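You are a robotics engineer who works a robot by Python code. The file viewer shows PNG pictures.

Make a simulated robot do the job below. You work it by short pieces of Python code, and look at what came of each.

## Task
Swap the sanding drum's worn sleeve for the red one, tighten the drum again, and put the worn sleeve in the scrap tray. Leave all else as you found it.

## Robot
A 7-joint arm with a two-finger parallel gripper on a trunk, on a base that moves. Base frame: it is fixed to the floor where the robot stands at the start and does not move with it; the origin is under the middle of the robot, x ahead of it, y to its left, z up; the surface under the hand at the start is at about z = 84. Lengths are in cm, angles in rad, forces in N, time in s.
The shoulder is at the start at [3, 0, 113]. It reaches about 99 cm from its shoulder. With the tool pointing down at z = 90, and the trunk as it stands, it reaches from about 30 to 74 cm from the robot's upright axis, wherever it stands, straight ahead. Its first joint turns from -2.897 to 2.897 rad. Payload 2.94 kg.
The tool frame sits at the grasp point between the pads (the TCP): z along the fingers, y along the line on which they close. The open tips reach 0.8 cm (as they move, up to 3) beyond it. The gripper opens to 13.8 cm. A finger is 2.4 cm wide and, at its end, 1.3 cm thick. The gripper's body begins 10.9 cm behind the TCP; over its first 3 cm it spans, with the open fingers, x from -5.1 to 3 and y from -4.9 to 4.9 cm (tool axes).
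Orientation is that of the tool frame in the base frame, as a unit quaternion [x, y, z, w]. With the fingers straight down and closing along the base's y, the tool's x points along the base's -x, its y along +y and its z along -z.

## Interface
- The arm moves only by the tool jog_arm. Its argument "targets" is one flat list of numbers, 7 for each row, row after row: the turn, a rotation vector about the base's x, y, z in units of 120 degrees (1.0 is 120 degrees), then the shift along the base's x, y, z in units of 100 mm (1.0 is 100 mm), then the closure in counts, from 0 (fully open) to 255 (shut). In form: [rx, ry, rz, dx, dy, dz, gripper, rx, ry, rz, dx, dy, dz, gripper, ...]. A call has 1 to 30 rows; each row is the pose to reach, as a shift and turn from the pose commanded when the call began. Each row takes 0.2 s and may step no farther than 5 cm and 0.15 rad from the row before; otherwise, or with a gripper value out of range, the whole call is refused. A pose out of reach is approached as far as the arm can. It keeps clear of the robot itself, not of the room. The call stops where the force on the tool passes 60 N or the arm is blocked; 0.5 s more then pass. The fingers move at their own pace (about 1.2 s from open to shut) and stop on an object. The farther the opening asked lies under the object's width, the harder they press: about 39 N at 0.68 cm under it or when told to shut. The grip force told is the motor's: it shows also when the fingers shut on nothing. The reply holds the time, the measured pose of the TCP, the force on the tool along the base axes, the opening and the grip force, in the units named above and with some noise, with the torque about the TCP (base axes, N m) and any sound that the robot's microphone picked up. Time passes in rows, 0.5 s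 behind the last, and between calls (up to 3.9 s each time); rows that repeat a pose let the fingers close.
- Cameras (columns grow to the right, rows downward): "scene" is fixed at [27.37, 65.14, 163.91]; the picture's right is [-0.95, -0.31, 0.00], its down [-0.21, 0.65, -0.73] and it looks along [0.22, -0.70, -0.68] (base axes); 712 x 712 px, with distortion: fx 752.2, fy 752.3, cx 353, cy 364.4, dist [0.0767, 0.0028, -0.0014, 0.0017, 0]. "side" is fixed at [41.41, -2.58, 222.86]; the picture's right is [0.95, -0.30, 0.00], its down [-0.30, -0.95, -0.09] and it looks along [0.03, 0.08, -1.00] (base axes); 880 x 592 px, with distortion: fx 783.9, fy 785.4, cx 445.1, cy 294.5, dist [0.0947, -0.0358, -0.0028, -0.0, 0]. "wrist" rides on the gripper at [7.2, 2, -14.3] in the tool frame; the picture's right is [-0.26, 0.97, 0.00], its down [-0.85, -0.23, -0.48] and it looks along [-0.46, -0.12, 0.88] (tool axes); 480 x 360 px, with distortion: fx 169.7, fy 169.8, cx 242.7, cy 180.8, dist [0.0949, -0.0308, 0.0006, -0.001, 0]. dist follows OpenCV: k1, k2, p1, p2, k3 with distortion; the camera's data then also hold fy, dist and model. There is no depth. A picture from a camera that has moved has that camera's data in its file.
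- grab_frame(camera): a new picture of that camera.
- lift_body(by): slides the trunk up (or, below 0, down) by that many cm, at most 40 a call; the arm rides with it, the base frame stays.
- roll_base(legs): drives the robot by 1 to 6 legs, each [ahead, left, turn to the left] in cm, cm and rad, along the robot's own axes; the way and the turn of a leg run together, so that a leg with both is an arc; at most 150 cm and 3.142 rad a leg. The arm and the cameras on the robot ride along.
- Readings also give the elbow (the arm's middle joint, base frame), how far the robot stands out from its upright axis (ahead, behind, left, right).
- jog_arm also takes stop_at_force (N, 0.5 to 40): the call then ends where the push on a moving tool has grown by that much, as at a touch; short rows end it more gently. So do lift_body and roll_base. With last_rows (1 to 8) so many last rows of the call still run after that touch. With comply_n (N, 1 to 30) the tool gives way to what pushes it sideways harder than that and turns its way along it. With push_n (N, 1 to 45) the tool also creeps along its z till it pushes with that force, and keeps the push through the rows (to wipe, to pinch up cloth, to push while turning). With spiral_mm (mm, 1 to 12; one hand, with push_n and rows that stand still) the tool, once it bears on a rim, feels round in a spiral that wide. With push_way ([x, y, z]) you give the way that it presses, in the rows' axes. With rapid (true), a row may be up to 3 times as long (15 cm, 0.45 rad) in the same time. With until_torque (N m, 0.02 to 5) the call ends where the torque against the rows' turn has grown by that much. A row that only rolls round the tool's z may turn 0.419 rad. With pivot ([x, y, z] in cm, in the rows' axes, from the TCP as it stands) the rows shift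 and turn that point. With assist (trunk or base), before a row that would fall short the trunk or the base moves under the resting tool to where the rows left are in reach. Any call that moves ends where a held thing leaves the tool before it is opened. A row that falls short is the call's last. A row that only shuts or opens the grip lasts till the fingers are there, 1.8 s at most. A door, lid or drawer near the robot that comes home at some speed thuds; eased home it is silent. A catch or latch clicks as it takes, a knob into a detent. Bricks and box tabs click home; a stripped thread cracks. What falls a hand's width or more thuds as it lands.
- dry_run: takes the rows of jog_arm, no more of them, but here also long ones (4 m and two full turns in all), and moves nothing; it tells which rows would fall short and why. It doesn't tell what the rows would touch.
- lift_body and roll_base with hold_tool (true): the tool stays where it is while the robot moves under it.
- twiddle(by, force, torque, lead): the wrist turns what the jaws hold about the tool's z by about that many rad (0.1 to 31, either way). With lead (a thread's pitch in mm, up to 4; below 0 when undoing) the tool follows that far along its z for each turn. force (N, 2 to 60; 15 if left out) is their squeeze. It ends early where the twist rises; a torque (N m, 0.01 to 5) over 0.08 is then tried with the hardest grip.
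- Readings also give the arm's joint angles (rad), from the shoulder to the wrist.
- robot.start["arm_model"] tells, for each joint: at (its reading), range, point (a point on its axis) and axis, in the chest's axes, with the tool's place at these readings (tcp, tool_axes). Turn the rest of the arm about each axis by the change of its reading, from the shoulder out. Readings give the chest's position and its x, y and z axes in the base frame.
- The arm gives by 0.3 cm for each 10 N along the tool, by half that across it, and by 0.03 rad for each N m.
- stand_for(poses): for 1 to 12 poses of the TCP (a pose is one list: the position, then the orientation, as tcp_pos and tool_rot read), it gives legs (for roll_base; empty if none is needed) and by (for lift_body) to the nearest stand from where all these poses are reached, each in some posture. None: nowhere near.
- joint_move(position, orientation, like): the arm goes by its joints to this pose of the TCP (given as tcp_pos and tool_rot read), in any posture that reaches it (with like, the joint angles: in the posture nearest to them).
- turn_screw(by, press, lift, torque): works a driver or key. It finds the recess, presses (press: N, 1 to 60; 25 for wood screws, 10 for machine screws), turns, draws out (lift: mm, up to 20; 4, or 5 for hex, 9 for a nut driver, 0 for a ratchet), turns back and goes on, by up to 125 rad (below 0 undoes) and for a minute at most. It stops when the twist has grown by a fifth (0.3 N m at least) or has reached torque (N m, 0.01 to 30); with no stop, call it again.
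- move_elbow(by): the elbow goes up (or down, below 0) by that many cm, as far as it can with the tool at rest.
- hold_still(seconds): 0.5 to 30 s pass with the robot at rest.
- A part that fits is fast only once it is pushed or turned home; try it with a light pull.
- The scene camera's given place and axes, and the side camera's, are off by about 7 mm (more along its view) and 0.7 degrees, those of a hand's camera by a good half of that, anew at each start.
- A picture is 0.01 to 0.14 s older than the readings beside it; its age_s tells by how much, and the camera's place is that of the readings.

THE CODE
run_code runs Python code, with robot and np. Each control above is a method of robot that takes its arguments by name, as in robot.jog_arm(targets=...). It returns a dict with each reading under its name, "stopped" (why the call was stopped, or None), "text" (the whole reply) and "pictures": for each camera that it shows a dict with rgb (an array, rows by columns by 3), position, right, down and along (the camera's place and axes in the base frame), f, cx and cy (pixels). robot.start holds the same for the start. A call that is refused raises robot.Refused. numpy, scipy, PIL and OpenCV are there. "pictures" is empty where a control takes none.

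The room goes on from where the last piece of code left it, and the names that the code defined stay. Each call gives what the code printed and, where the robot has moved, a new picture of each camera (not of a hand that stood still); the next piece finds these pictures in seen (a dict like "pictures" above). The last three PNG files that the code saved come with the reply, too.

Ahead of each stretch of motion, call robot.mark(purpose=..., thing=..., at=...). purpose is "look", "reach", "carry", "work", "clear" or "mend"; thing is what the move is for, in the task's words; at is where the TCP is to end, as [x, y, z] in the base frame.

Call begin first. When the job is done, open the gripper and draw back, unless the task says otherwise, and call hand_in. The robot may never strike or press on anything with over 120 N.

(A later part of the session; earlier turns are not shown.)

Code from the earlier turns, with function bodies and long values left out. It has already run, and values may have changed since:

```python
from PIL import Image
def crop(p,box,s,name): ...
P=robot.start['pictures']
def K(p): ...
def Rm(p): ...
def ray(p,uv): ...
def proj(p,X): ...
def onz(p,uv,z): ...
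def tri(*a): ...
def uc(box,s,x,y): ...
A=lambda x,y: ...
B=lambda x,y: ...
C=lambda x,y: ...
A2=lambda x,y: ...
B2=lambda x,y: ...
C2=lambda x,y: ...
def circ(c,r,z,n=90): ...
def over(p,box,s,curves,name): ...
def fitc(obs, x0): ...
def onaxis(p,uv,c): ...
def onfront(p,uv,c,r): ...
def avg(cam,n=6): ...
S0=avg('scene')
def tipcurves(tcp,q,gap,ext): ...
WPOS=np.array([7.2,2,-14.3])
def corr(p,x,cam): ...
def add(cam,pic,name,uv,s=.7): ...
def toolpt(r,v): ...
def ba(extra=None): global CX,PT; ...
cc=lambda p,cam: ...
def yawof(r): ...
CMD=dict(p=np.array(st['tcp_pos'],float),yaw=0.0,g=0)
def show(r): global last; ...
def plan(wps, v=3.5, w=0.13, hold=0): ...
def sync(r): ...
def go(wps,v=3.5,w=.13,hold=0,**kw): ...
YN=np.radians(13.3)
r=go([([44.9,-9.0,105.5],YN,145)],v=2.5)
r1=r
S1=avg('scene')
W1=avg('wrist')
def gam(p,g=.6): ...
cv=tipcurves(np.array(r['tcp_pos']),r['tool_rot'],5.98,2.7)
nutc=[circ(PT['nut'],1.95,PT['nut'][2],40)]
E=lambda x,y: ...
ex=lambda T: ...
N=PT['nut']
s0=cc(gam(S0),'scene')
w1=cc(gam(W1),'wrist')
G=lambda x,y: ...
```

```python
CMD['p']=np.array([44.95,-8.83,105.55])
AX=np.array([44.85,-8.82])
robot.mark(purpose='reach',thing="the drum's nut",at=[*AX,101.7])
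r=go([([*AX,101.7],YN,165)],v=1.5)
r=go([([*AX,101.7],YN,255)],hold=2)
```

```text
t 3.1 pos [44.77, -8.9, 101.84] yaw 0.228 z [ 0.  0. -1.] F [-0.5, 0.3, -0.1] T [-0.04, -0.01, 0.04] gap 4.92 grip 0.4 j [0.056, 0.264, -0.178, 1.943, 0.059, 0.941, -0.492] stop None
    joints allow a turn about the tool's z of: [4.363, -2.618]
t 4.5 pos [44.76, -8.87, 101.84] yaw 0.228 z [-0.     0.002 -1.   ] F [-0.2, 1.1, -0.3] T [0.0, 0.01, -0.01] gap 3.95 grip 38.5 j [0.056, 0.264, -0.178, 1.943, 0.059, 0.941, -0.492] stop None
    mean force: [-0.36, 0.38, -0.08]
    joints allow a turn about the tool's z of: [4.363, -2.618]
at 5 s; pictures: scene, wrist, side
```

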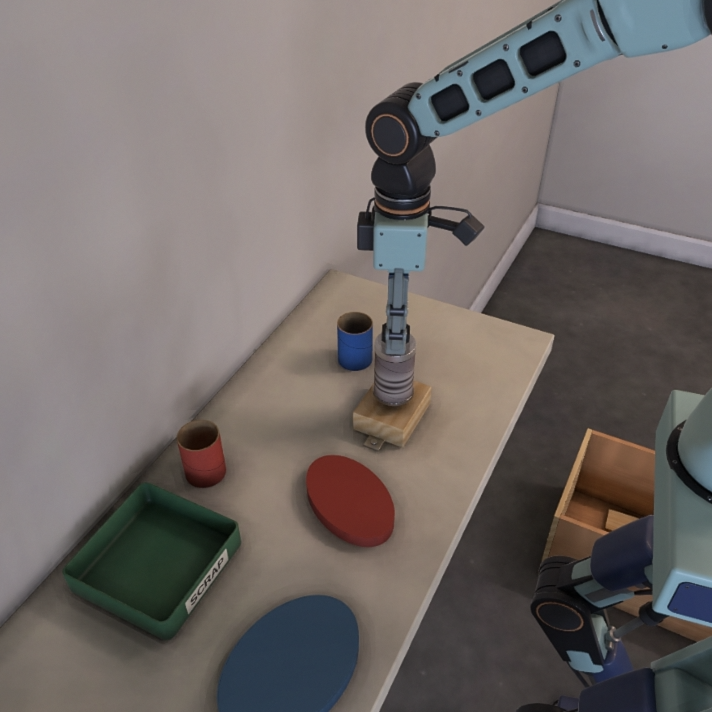

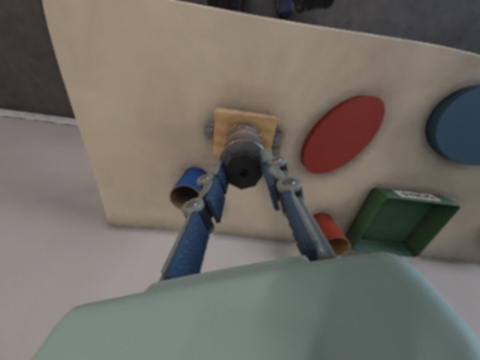

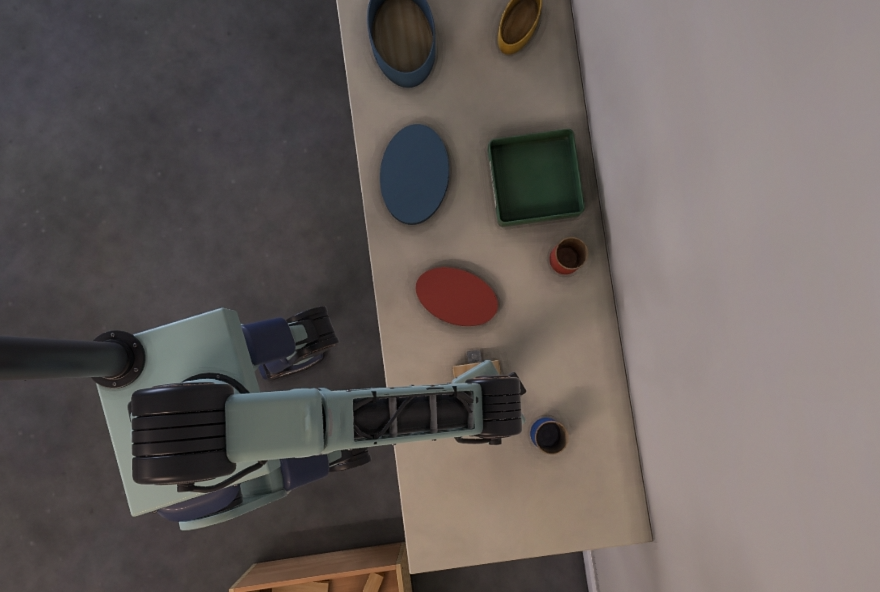

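```python
r2=r
S2=avg('scene');W2=avg('wrist')
cv=tipcurves(np.array(r['tcp_pos']),r['tool_rot'],3.6,2.85)
over(cc(gam(W2),'wrist'),(195,120,295,220),9,cv,'a.png')
over(cc(gam(S2),'scene'),(365,290,425,390),10,cv[:1],'b.png')
```

```text
at 5 s; pictures: a.png, b.png
```

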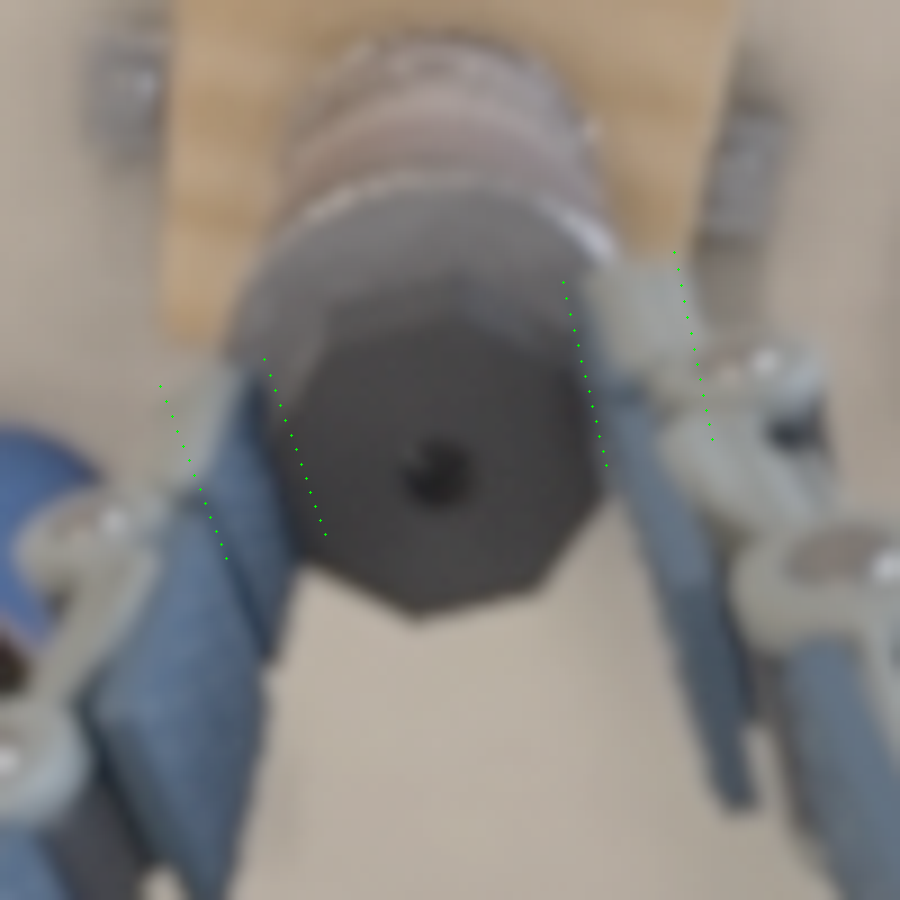

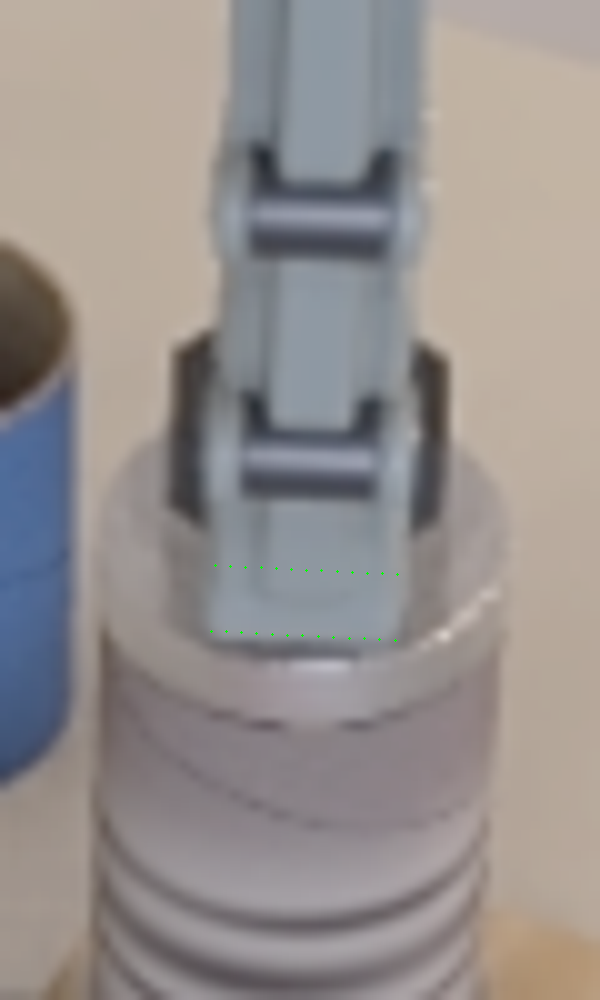

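```python
robot.mark(purpose='work',thing="the drum's nut (loosen)",at=[*AX,101.7])
r=go([([*AX,101.7],YN+.3,255)],w=.06,until_torque=1.5)
```

```text
t 6.2 pos [44.77, -8.88, 101.85] yaw 0.530 z [ 0.  0. -1.] F [-0.3, -0.4, -0.1] T [-0.06, 0.03, -0.01] gap 3.95 grip 38.9 j [0.096, 0.262, -0.131, 1.943, 0.044, 0.942, -0.78] stop None
    joints allow a turn about the tool's z of: [4.712, -2.443]
at 6 s; pictures: scene, wrist, side
```

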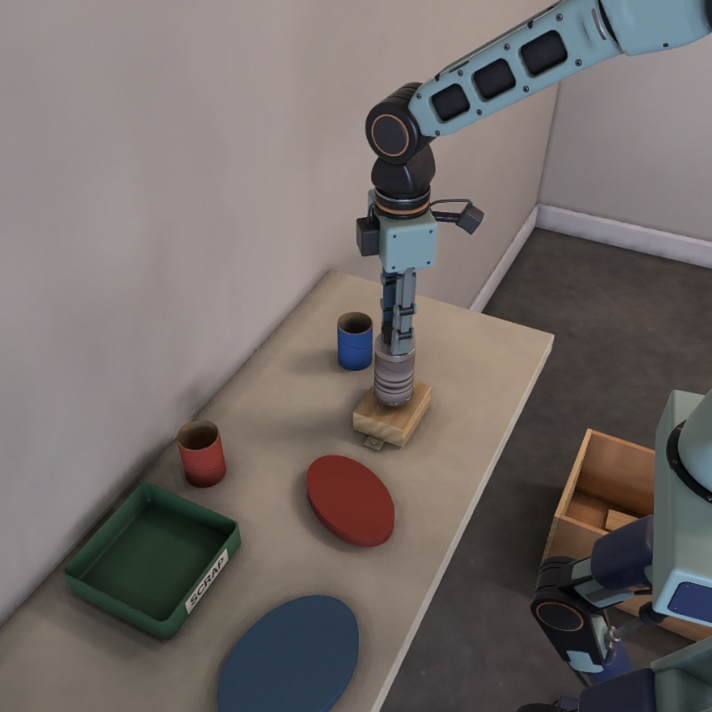

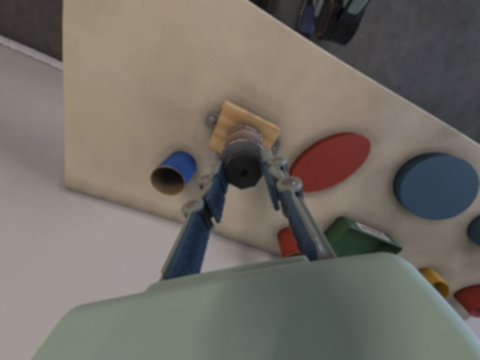

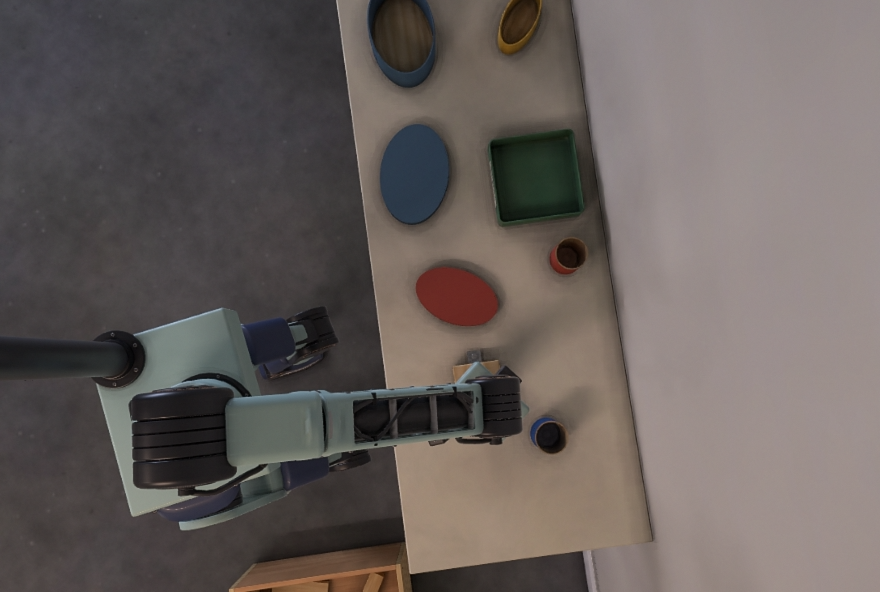

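```python
r3=r
S3=avg('scene');W3=avg('wrist')
def side_by_side(ps,box,s,name):
    ims=[Image.fromarray(p['rgb']).crop(box) for p in ps]
    ims=[np.array(i.resize((int(i.width*s),int(i.height*s)),Image.BICUBIC)) for i in ims]
    Image.fromarray(np.hstack(ims)).save(name)
side_by_side([gam(S2),gam(S3)],(365,315,425,415),9,'a.png')
side_by_side([gam(W2),gam(W3)],(205,115,285,200),8,'b.png')
```

```text
at 6 s; pictures: a.png, b.png
```

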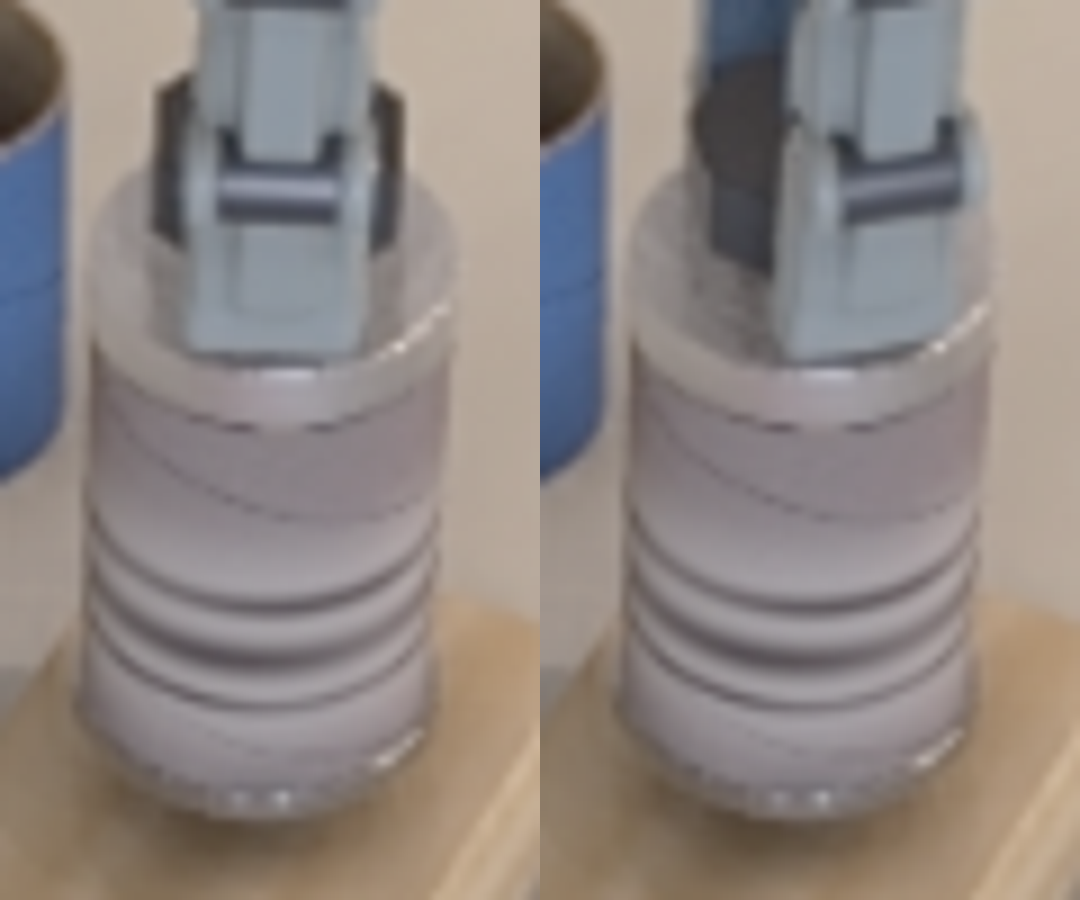

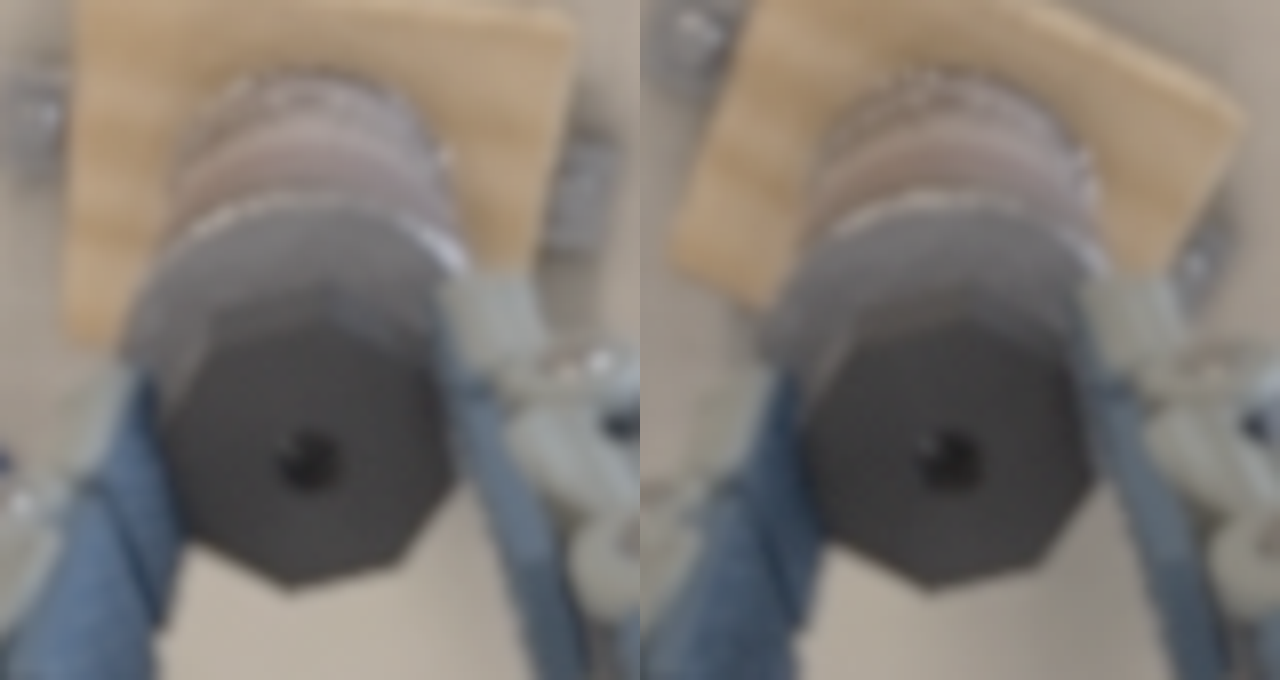

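```python
r=go([([*AX,101.7],YN+.75*np.pi,255)],w=.28,until_torque=1.0,hold=2)
r4=r
S4=avg('scene');W4=avg('wrist')
side_by_side([gam(S0),gam(S4)],(365,315,425,415),9,'a.png')
side_by_side([gam(W2),gam(W4)],(205,115,285,200),8,'b.png')
```

```text
t 8.4 pos [44.96, -8.82, 101.78] yaw 2.593 z [ 0.001 -0.004 -1.   ] F [0.3, 0.1, 0.4] T [-0.01, -0.04, 0.03] gap 3.95 grip 38.5 j [0.367, 0.264, 0.183, 1.943, -0.063, 0.941, -2.742] stop None
    mean force: [0.39, -0.18, 0.07]
    joints allow a turn about the tool's z of: [6.283, -0.349]
at 8 s; pictures: scene, wrist, side, a.png, b.png
```

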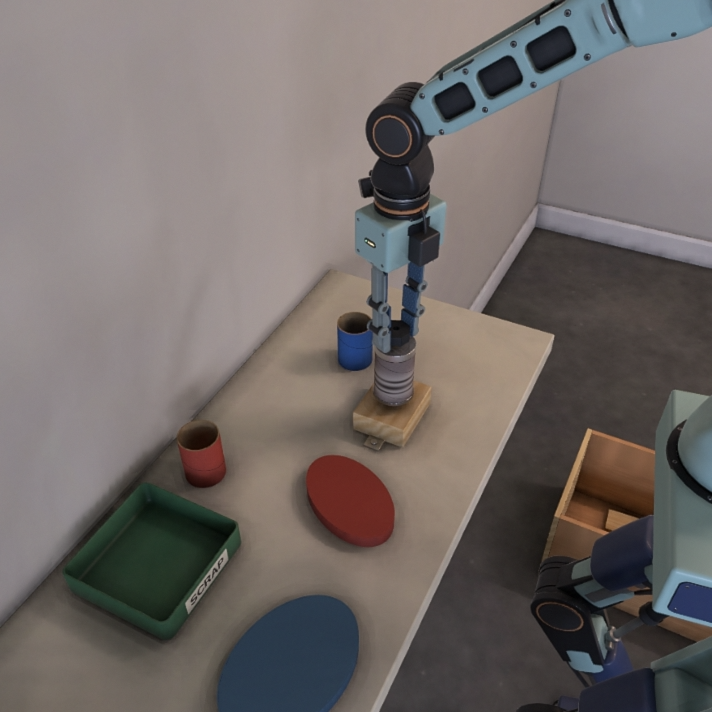

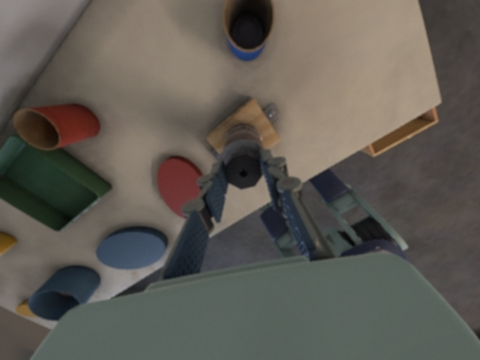

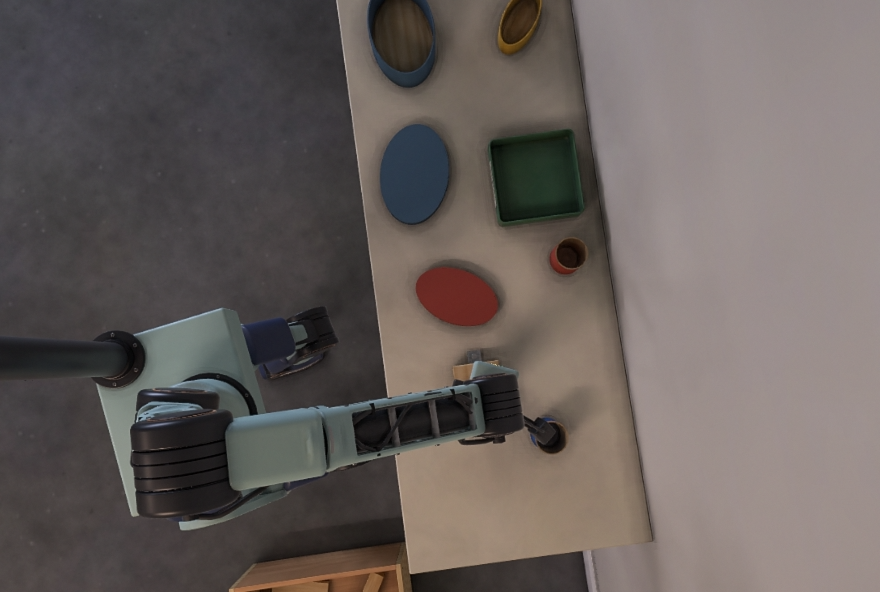

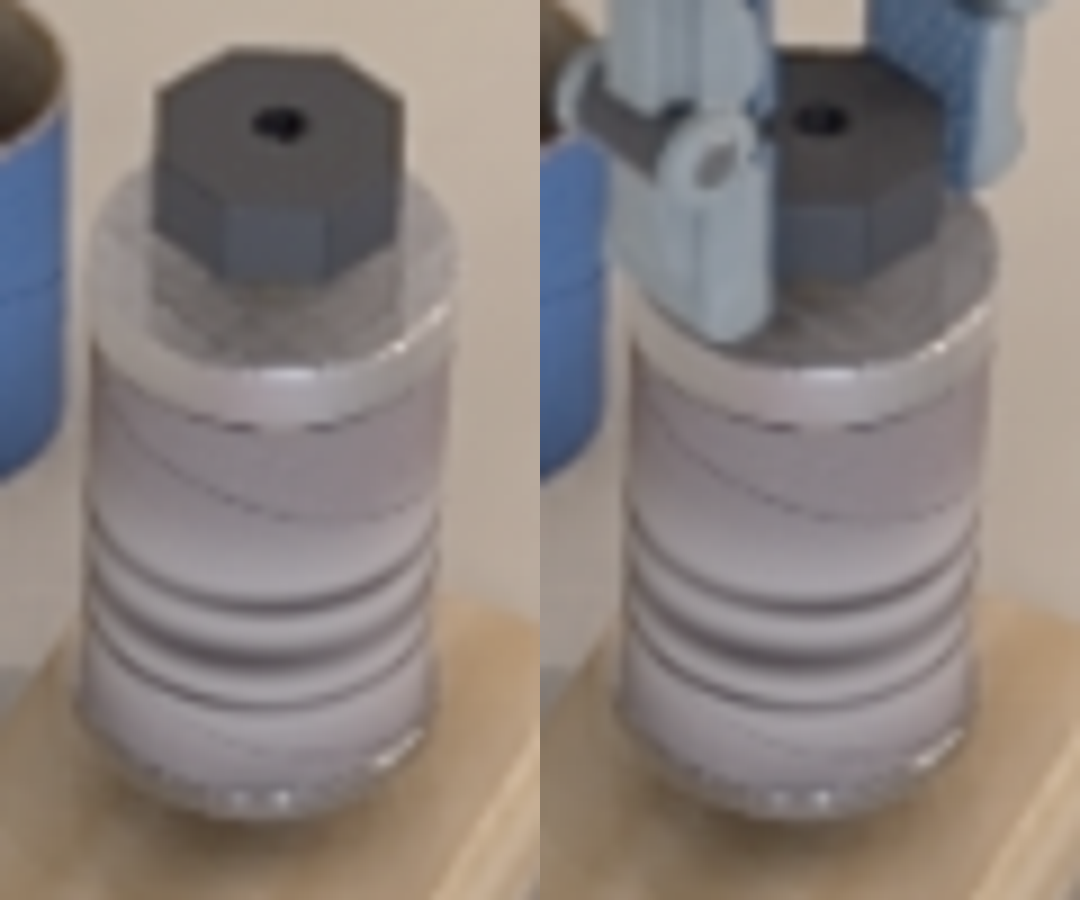

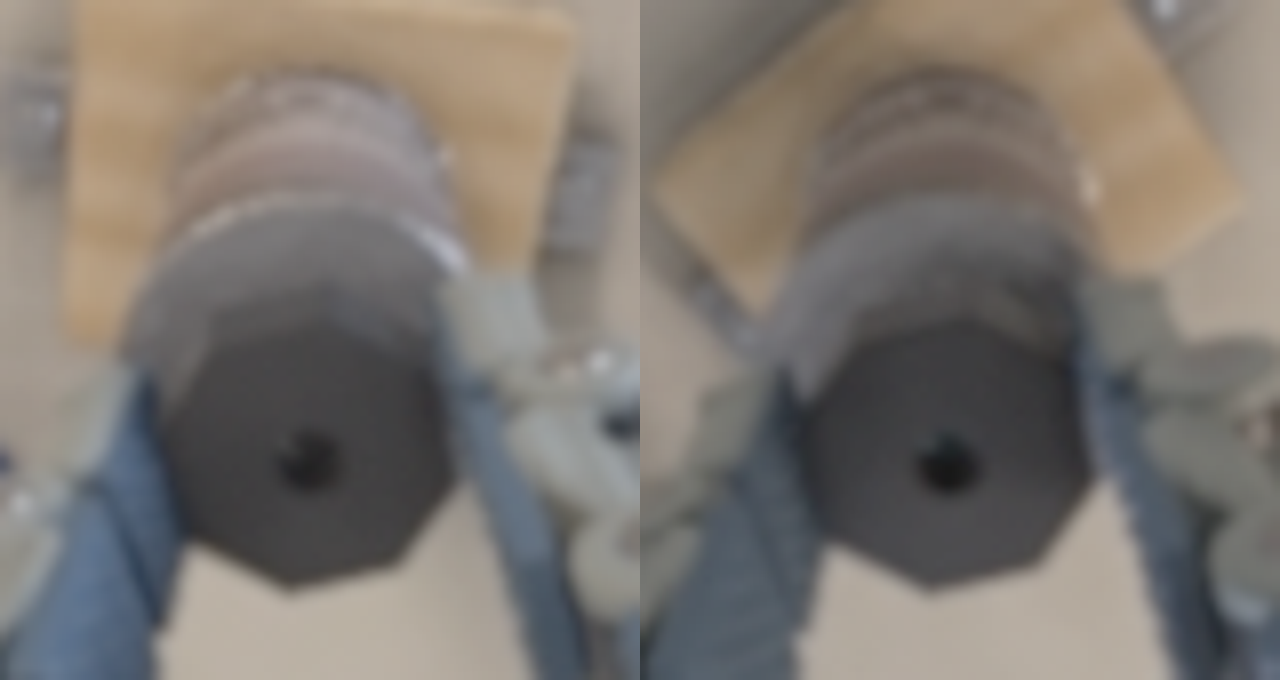

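```python
robot.mark(purpose='work',thing="the drum's nut (unscrew)",at=[*AX,102.1])
r=robot.twiddle(by=-12.6,force=15,lead=-1.5); show(r)
r5=r
S5=avg('scene');W5=avg('wrist')
side_by_side([gam(S0),gam(S5)],(365,305,425,405),9,'a.png')
side_by_side([gam(W2),gam(W5)],(205,115,285,200),8,'b.png')
```

```text
t 72.2 pos [44.85, -8.73, 102.06] yaw -0.522 z [ 0.001  0.002 -1.   ] F [-0.8, -0.8, 0.1] T [0.03, 0.01, 0.02] gap 5.79 grip 0.0 j [0.063, 0.257, -0.169, 1.941, 0.056, 0.948, 0.262] stop None
    mean force: [-0.08, -0.08, -0.02]
    fingers rolled: -12.601
    strokes: 6
at 72 s; pictures: scene, wrist, side, a.png, b.png
```

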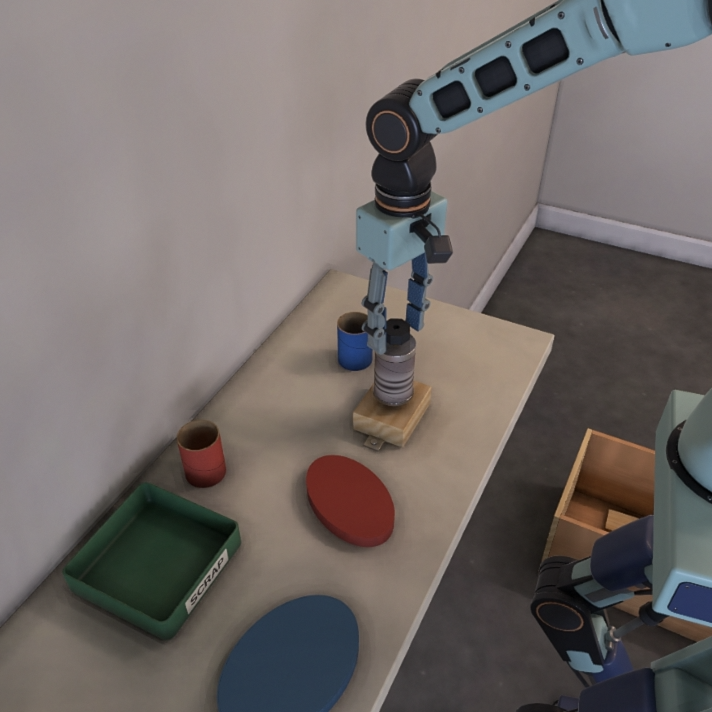

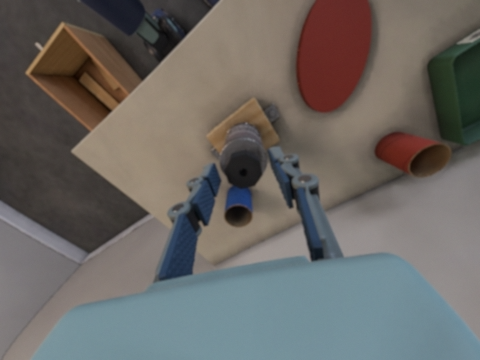

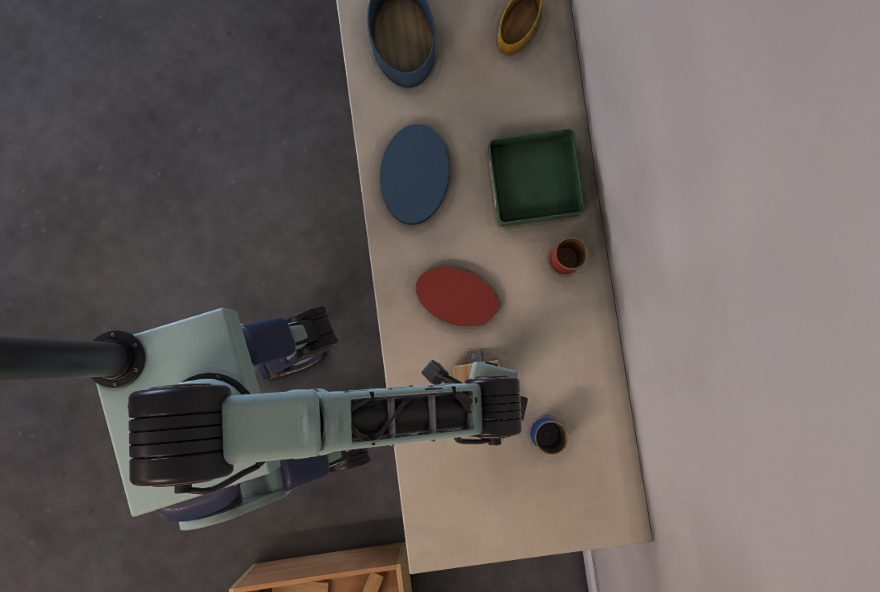

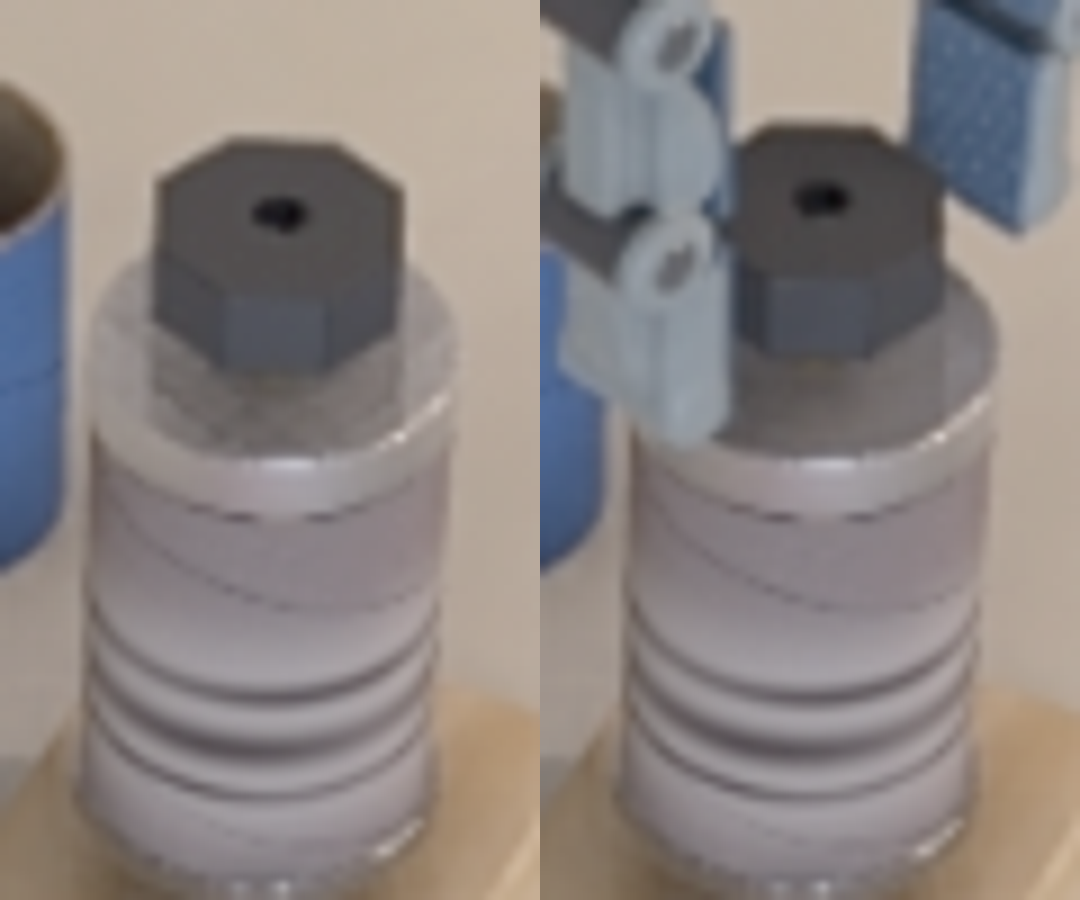

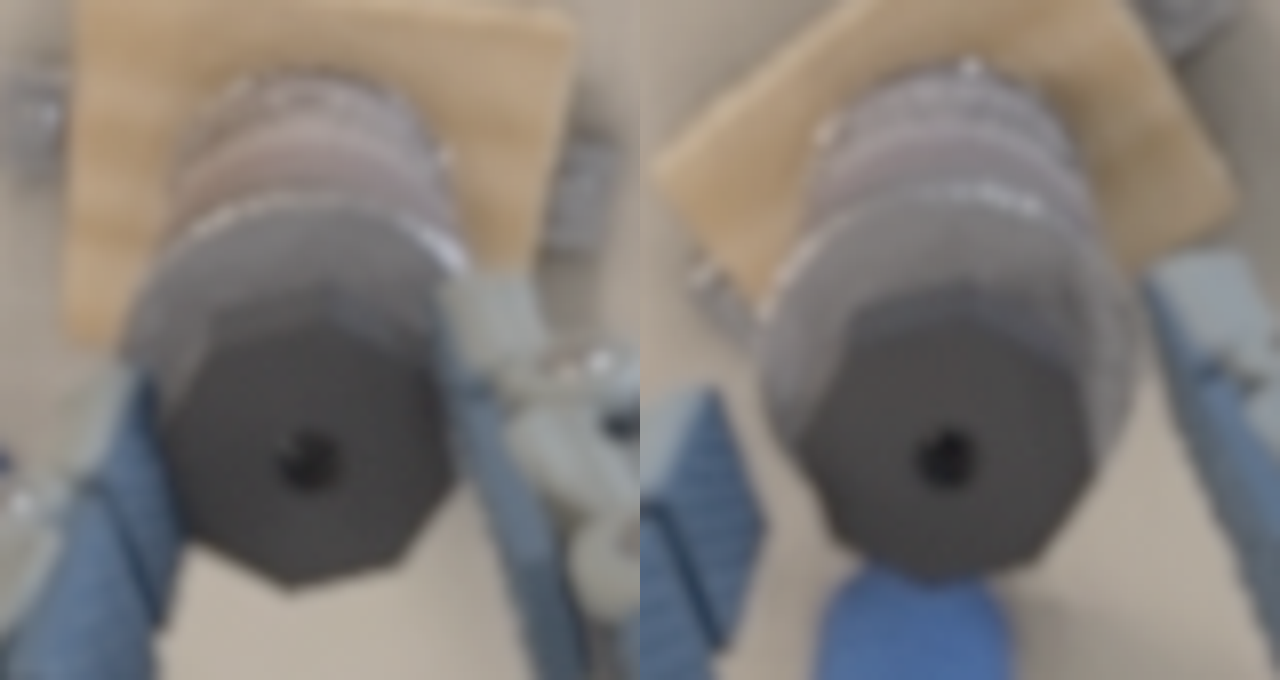

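```python
r=robot.twiddle(by=-31,force=15,lead=-1.25); show(r)
r6=r
S6=avg('scene');W6=avg('wrist')
side_by_side([gam(S0),gam(S6)],(365,295,425,395),9,'a.png')
side_by_side([gam(W2),gam(W6)],(205,115,285,200),8,'b.png')
```

```text
t 116.6 pos [44.85, -8.82, 102.72] yaw 2.620 z [-0.003 -0.005 -1.   ] F [0.1, 0.0, 0.7] T [0.02, 0.03, -0.01] gap 3.92 grip 38.6 j [0.473, 0.257, 0.309, 1.93, -0.101, 0.969, -2.733] stop it has come off its thread and is still held
    fingers rolled: -12.566
    strokes: 5
    stopped: it has come off its thread and is still held
at 117 s; pictures: scene, wrist, side, a.png, b.png
```

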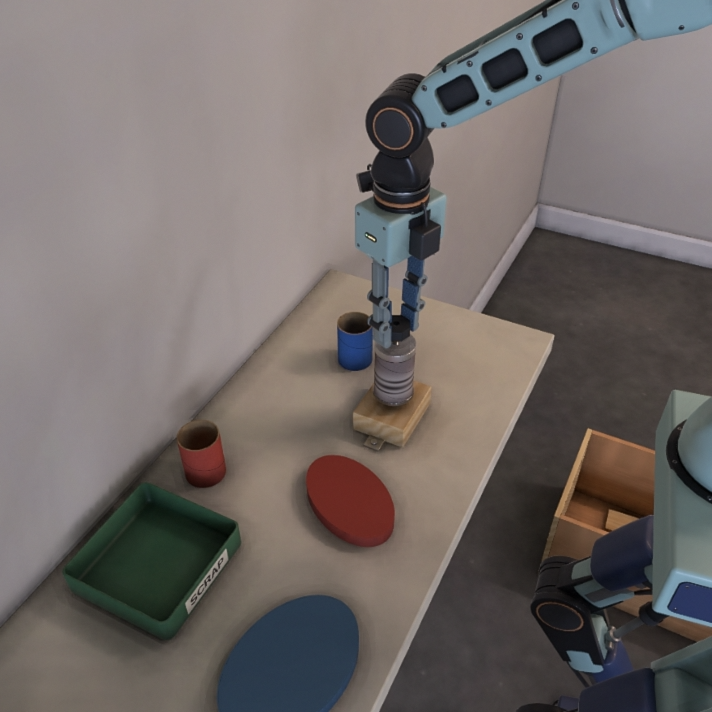

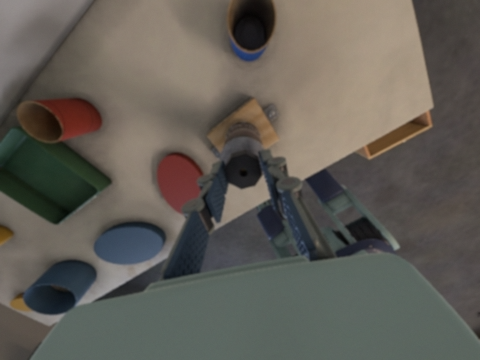

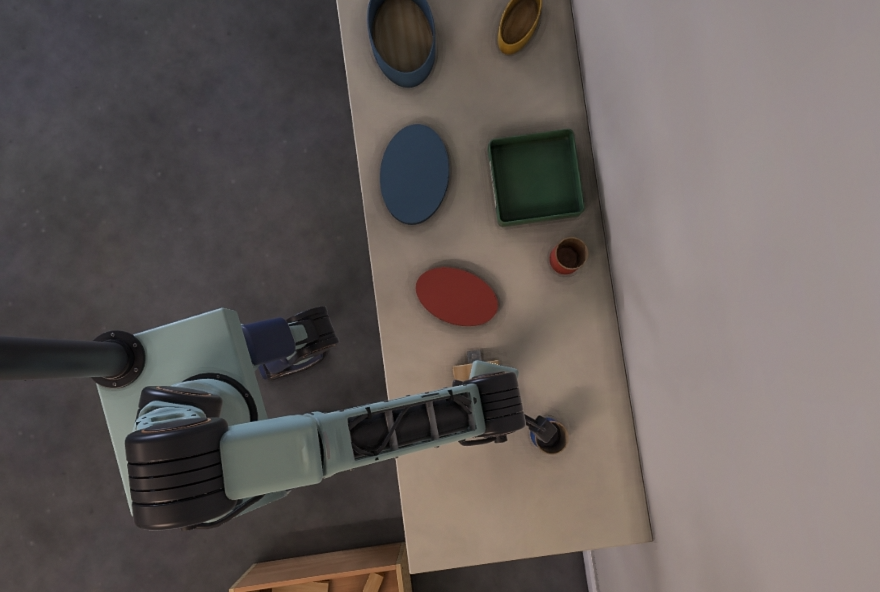

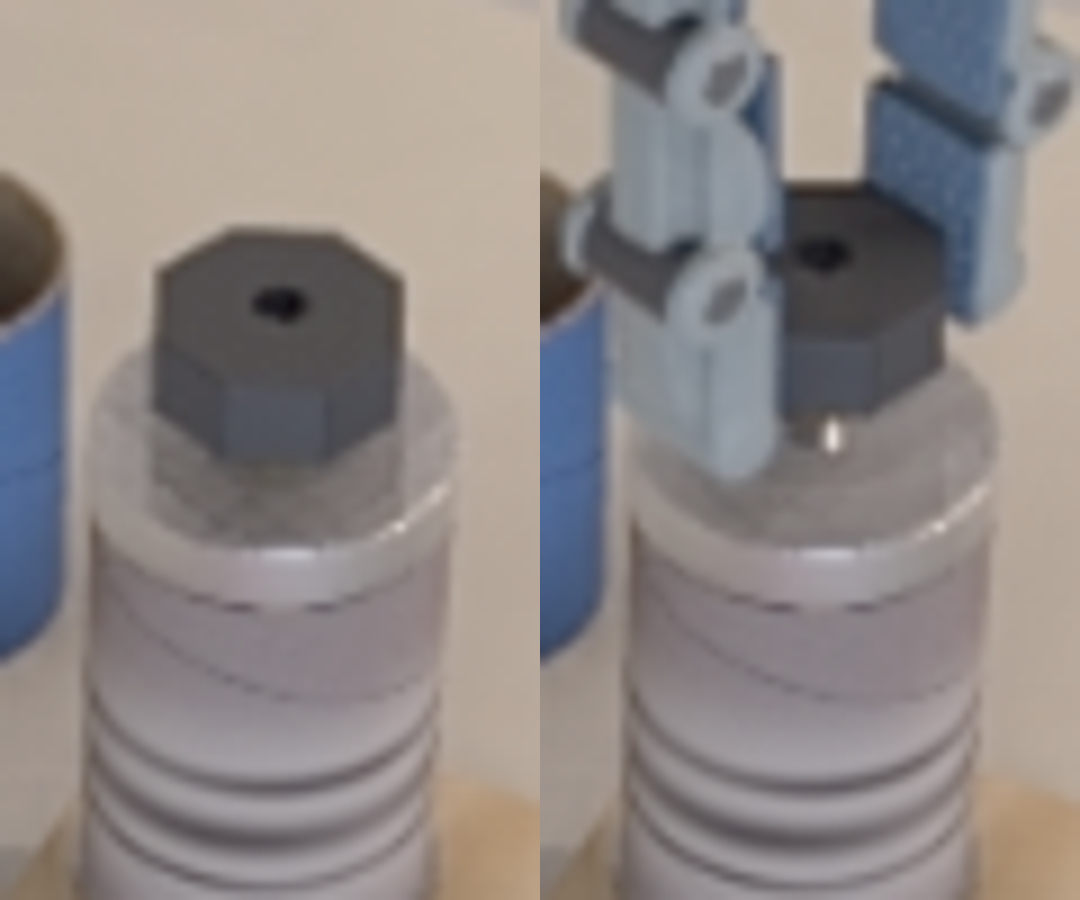

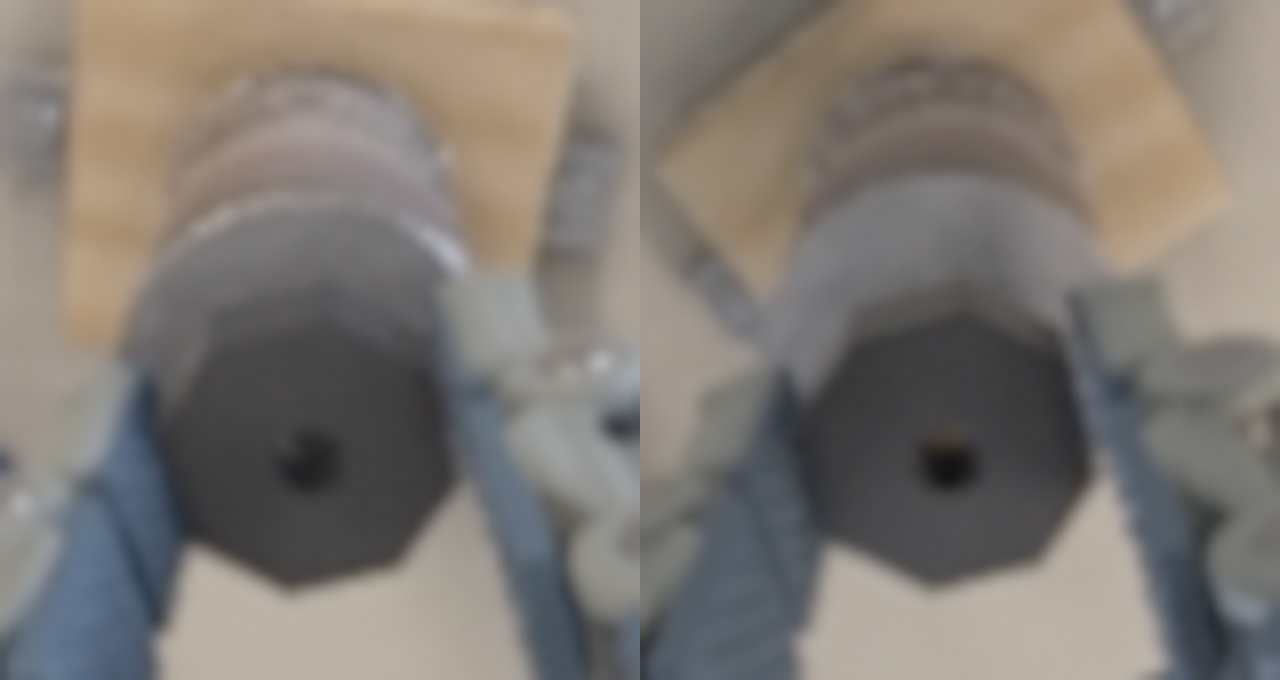

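```python
CMD['yaw']=2.62; sync(r); CMD['g']=255
robot.mark(purpose='carry',thing="the drum's nut",at=[35,-21,87.4])
r=go([([*AX,106],CMD['yaw'],255)],v=1.5)
r7=r
S7=avg('scene');W7=avg('wrist')
side_by_side([gam(S6),gam(S7)],(365,280,425,380),9,'a.png')
```

```text
t 117.6 pos [44.83, -8.85, 105.95] yaw 2.618 z [-0.002 -0.006 -1.   ] F [-0.8, 0.6, -0.4] T [-0.03, -0.04, 0.02] gap 3.92 grip 39.0 j [0.48, 0.215, 0.314, 1.881, -0.082, 1.059, -2.751] stop None
    joints allow a turn about the tool's z of: [5.934, -0.349]
at 118 s; pictures: scene, wrist, side, a.png
```

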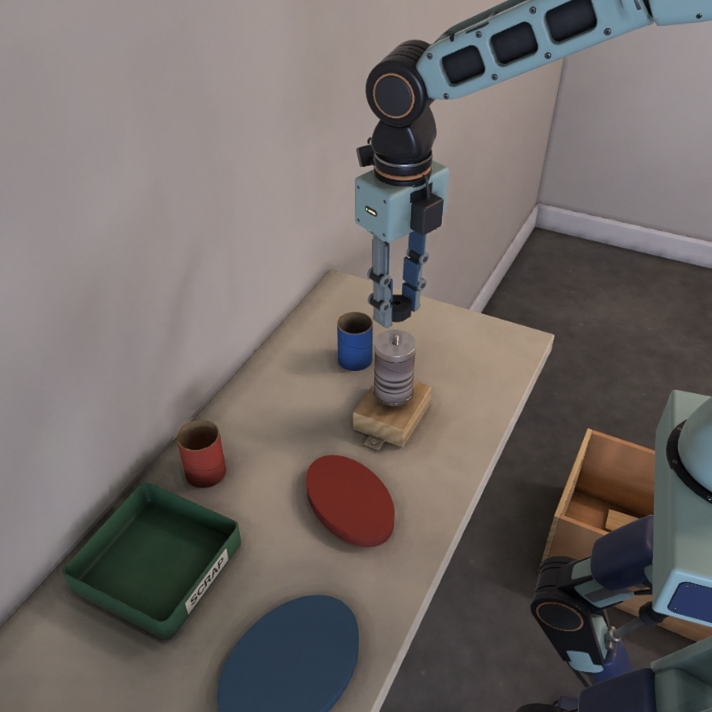

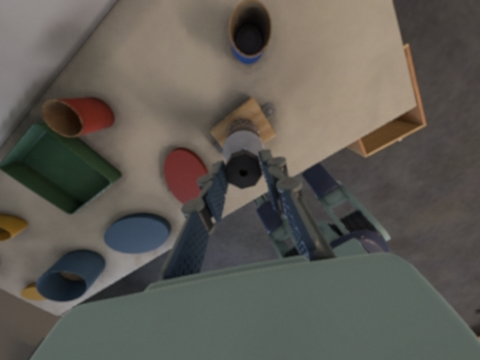

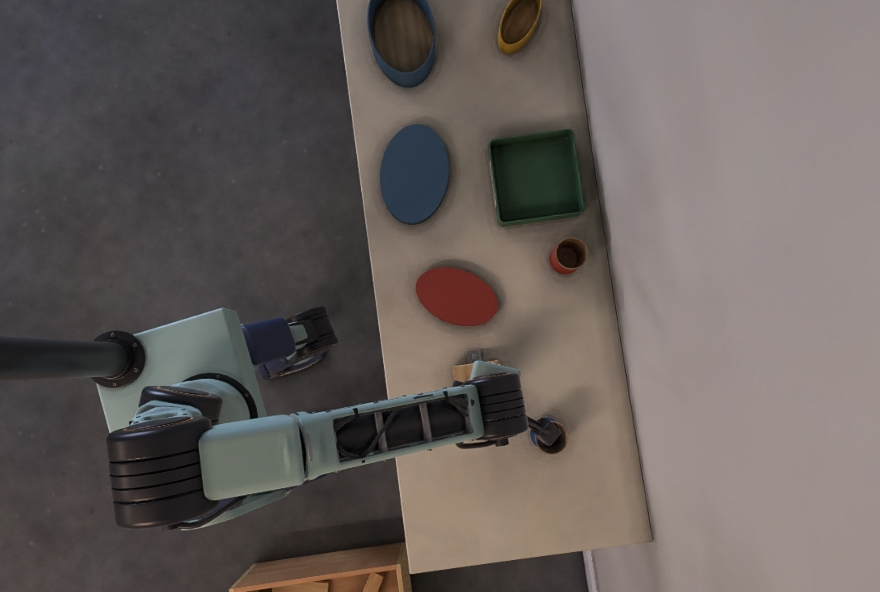

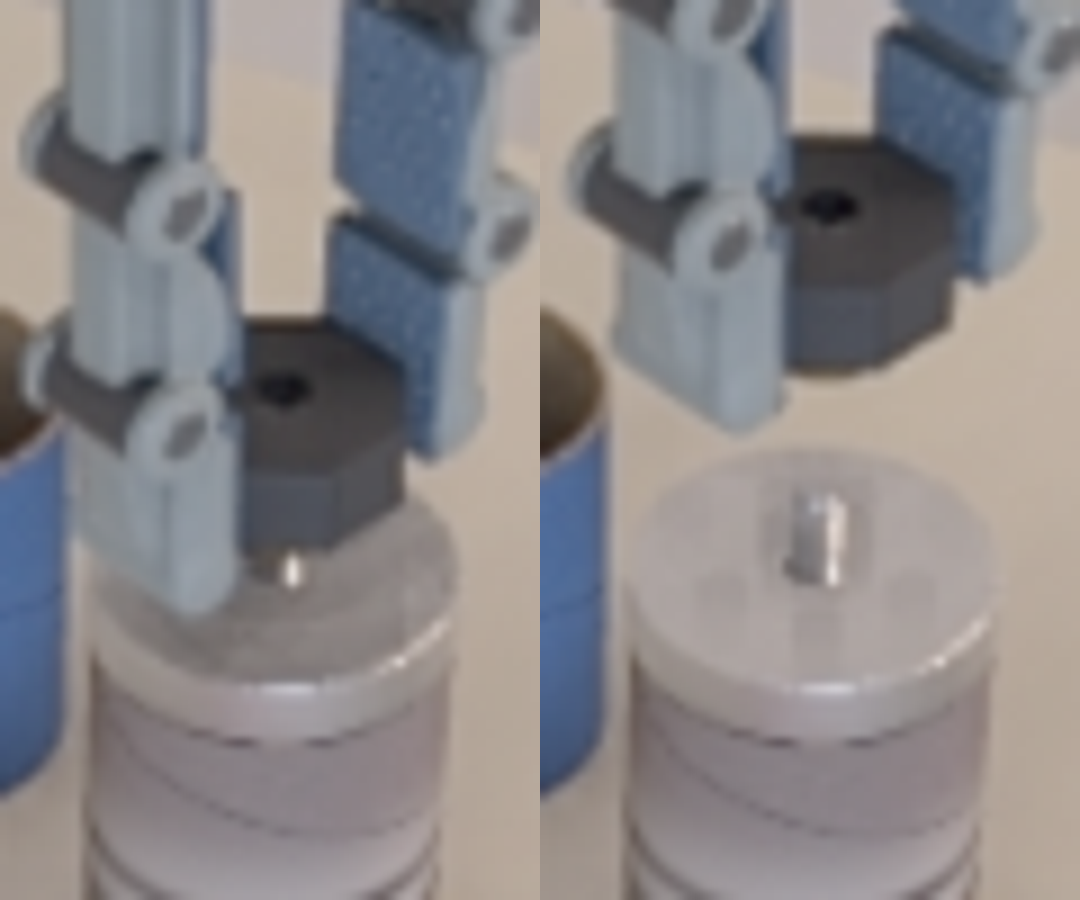

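```python
NP=np.array([35,-21.])
r=go([([38,-17.5,103],1.8,255),([*NP,95],1.3,255),([*NP,88.8],1.05,255)],v=3,w=.14)
r=go([([*NP,86.4],1.05,255)],v=.3,stop_at_force=3)
r8=r
S8=avg('scene');W8=avg('wrist')
u=proj(cc(S8,'scene'),[*NP,86])[0].astype(int); print(u)
crop(gam(S8),(u[0]-40,u[1]-50,u[0]+40,u[1]+40),9,'a.png')
```

```text
t 120.7 pos [34.89, -20.99, 88.86] yaw 1.049 z [ 0.  0. -1.] F [-0.1, -0.3, 0.4] T [0.0, -0.03, 0.0] gap 3.92 grip 38.3 j [0.56, 0.414, -0.023, 2.199, 0.014, 0.531, -1.641] stop None
    joints allow a turn about the tool's z of: [5.585, -2.443]
t 122.6 pos [35.07, -20.95, 87.38] yaw 1.049 z [-0.002 -0.001 -1.   ] F [-0.4, -0.9, 0.2] T [0.04, 0.01, 0.0] gap 3.92 grip 38.2 j [0.564, 0.45, -0.019, 2.199, 0.012, 0.494, -1.642] stop stopped in row 7: the force on the tool changed by as much as was asked; the commanded pose now lies on the row's line, as far along as the tool got
    joints allow a turn about the tool's z of: [5.585, -2.443]
    stopped in row 7: the force on the tool changed by as much as was asked; the commanded pose now lies on the row's line, as far along as the tool got
[474 364]
at 123 s; pictures: scene, wrist, side, a.png
```

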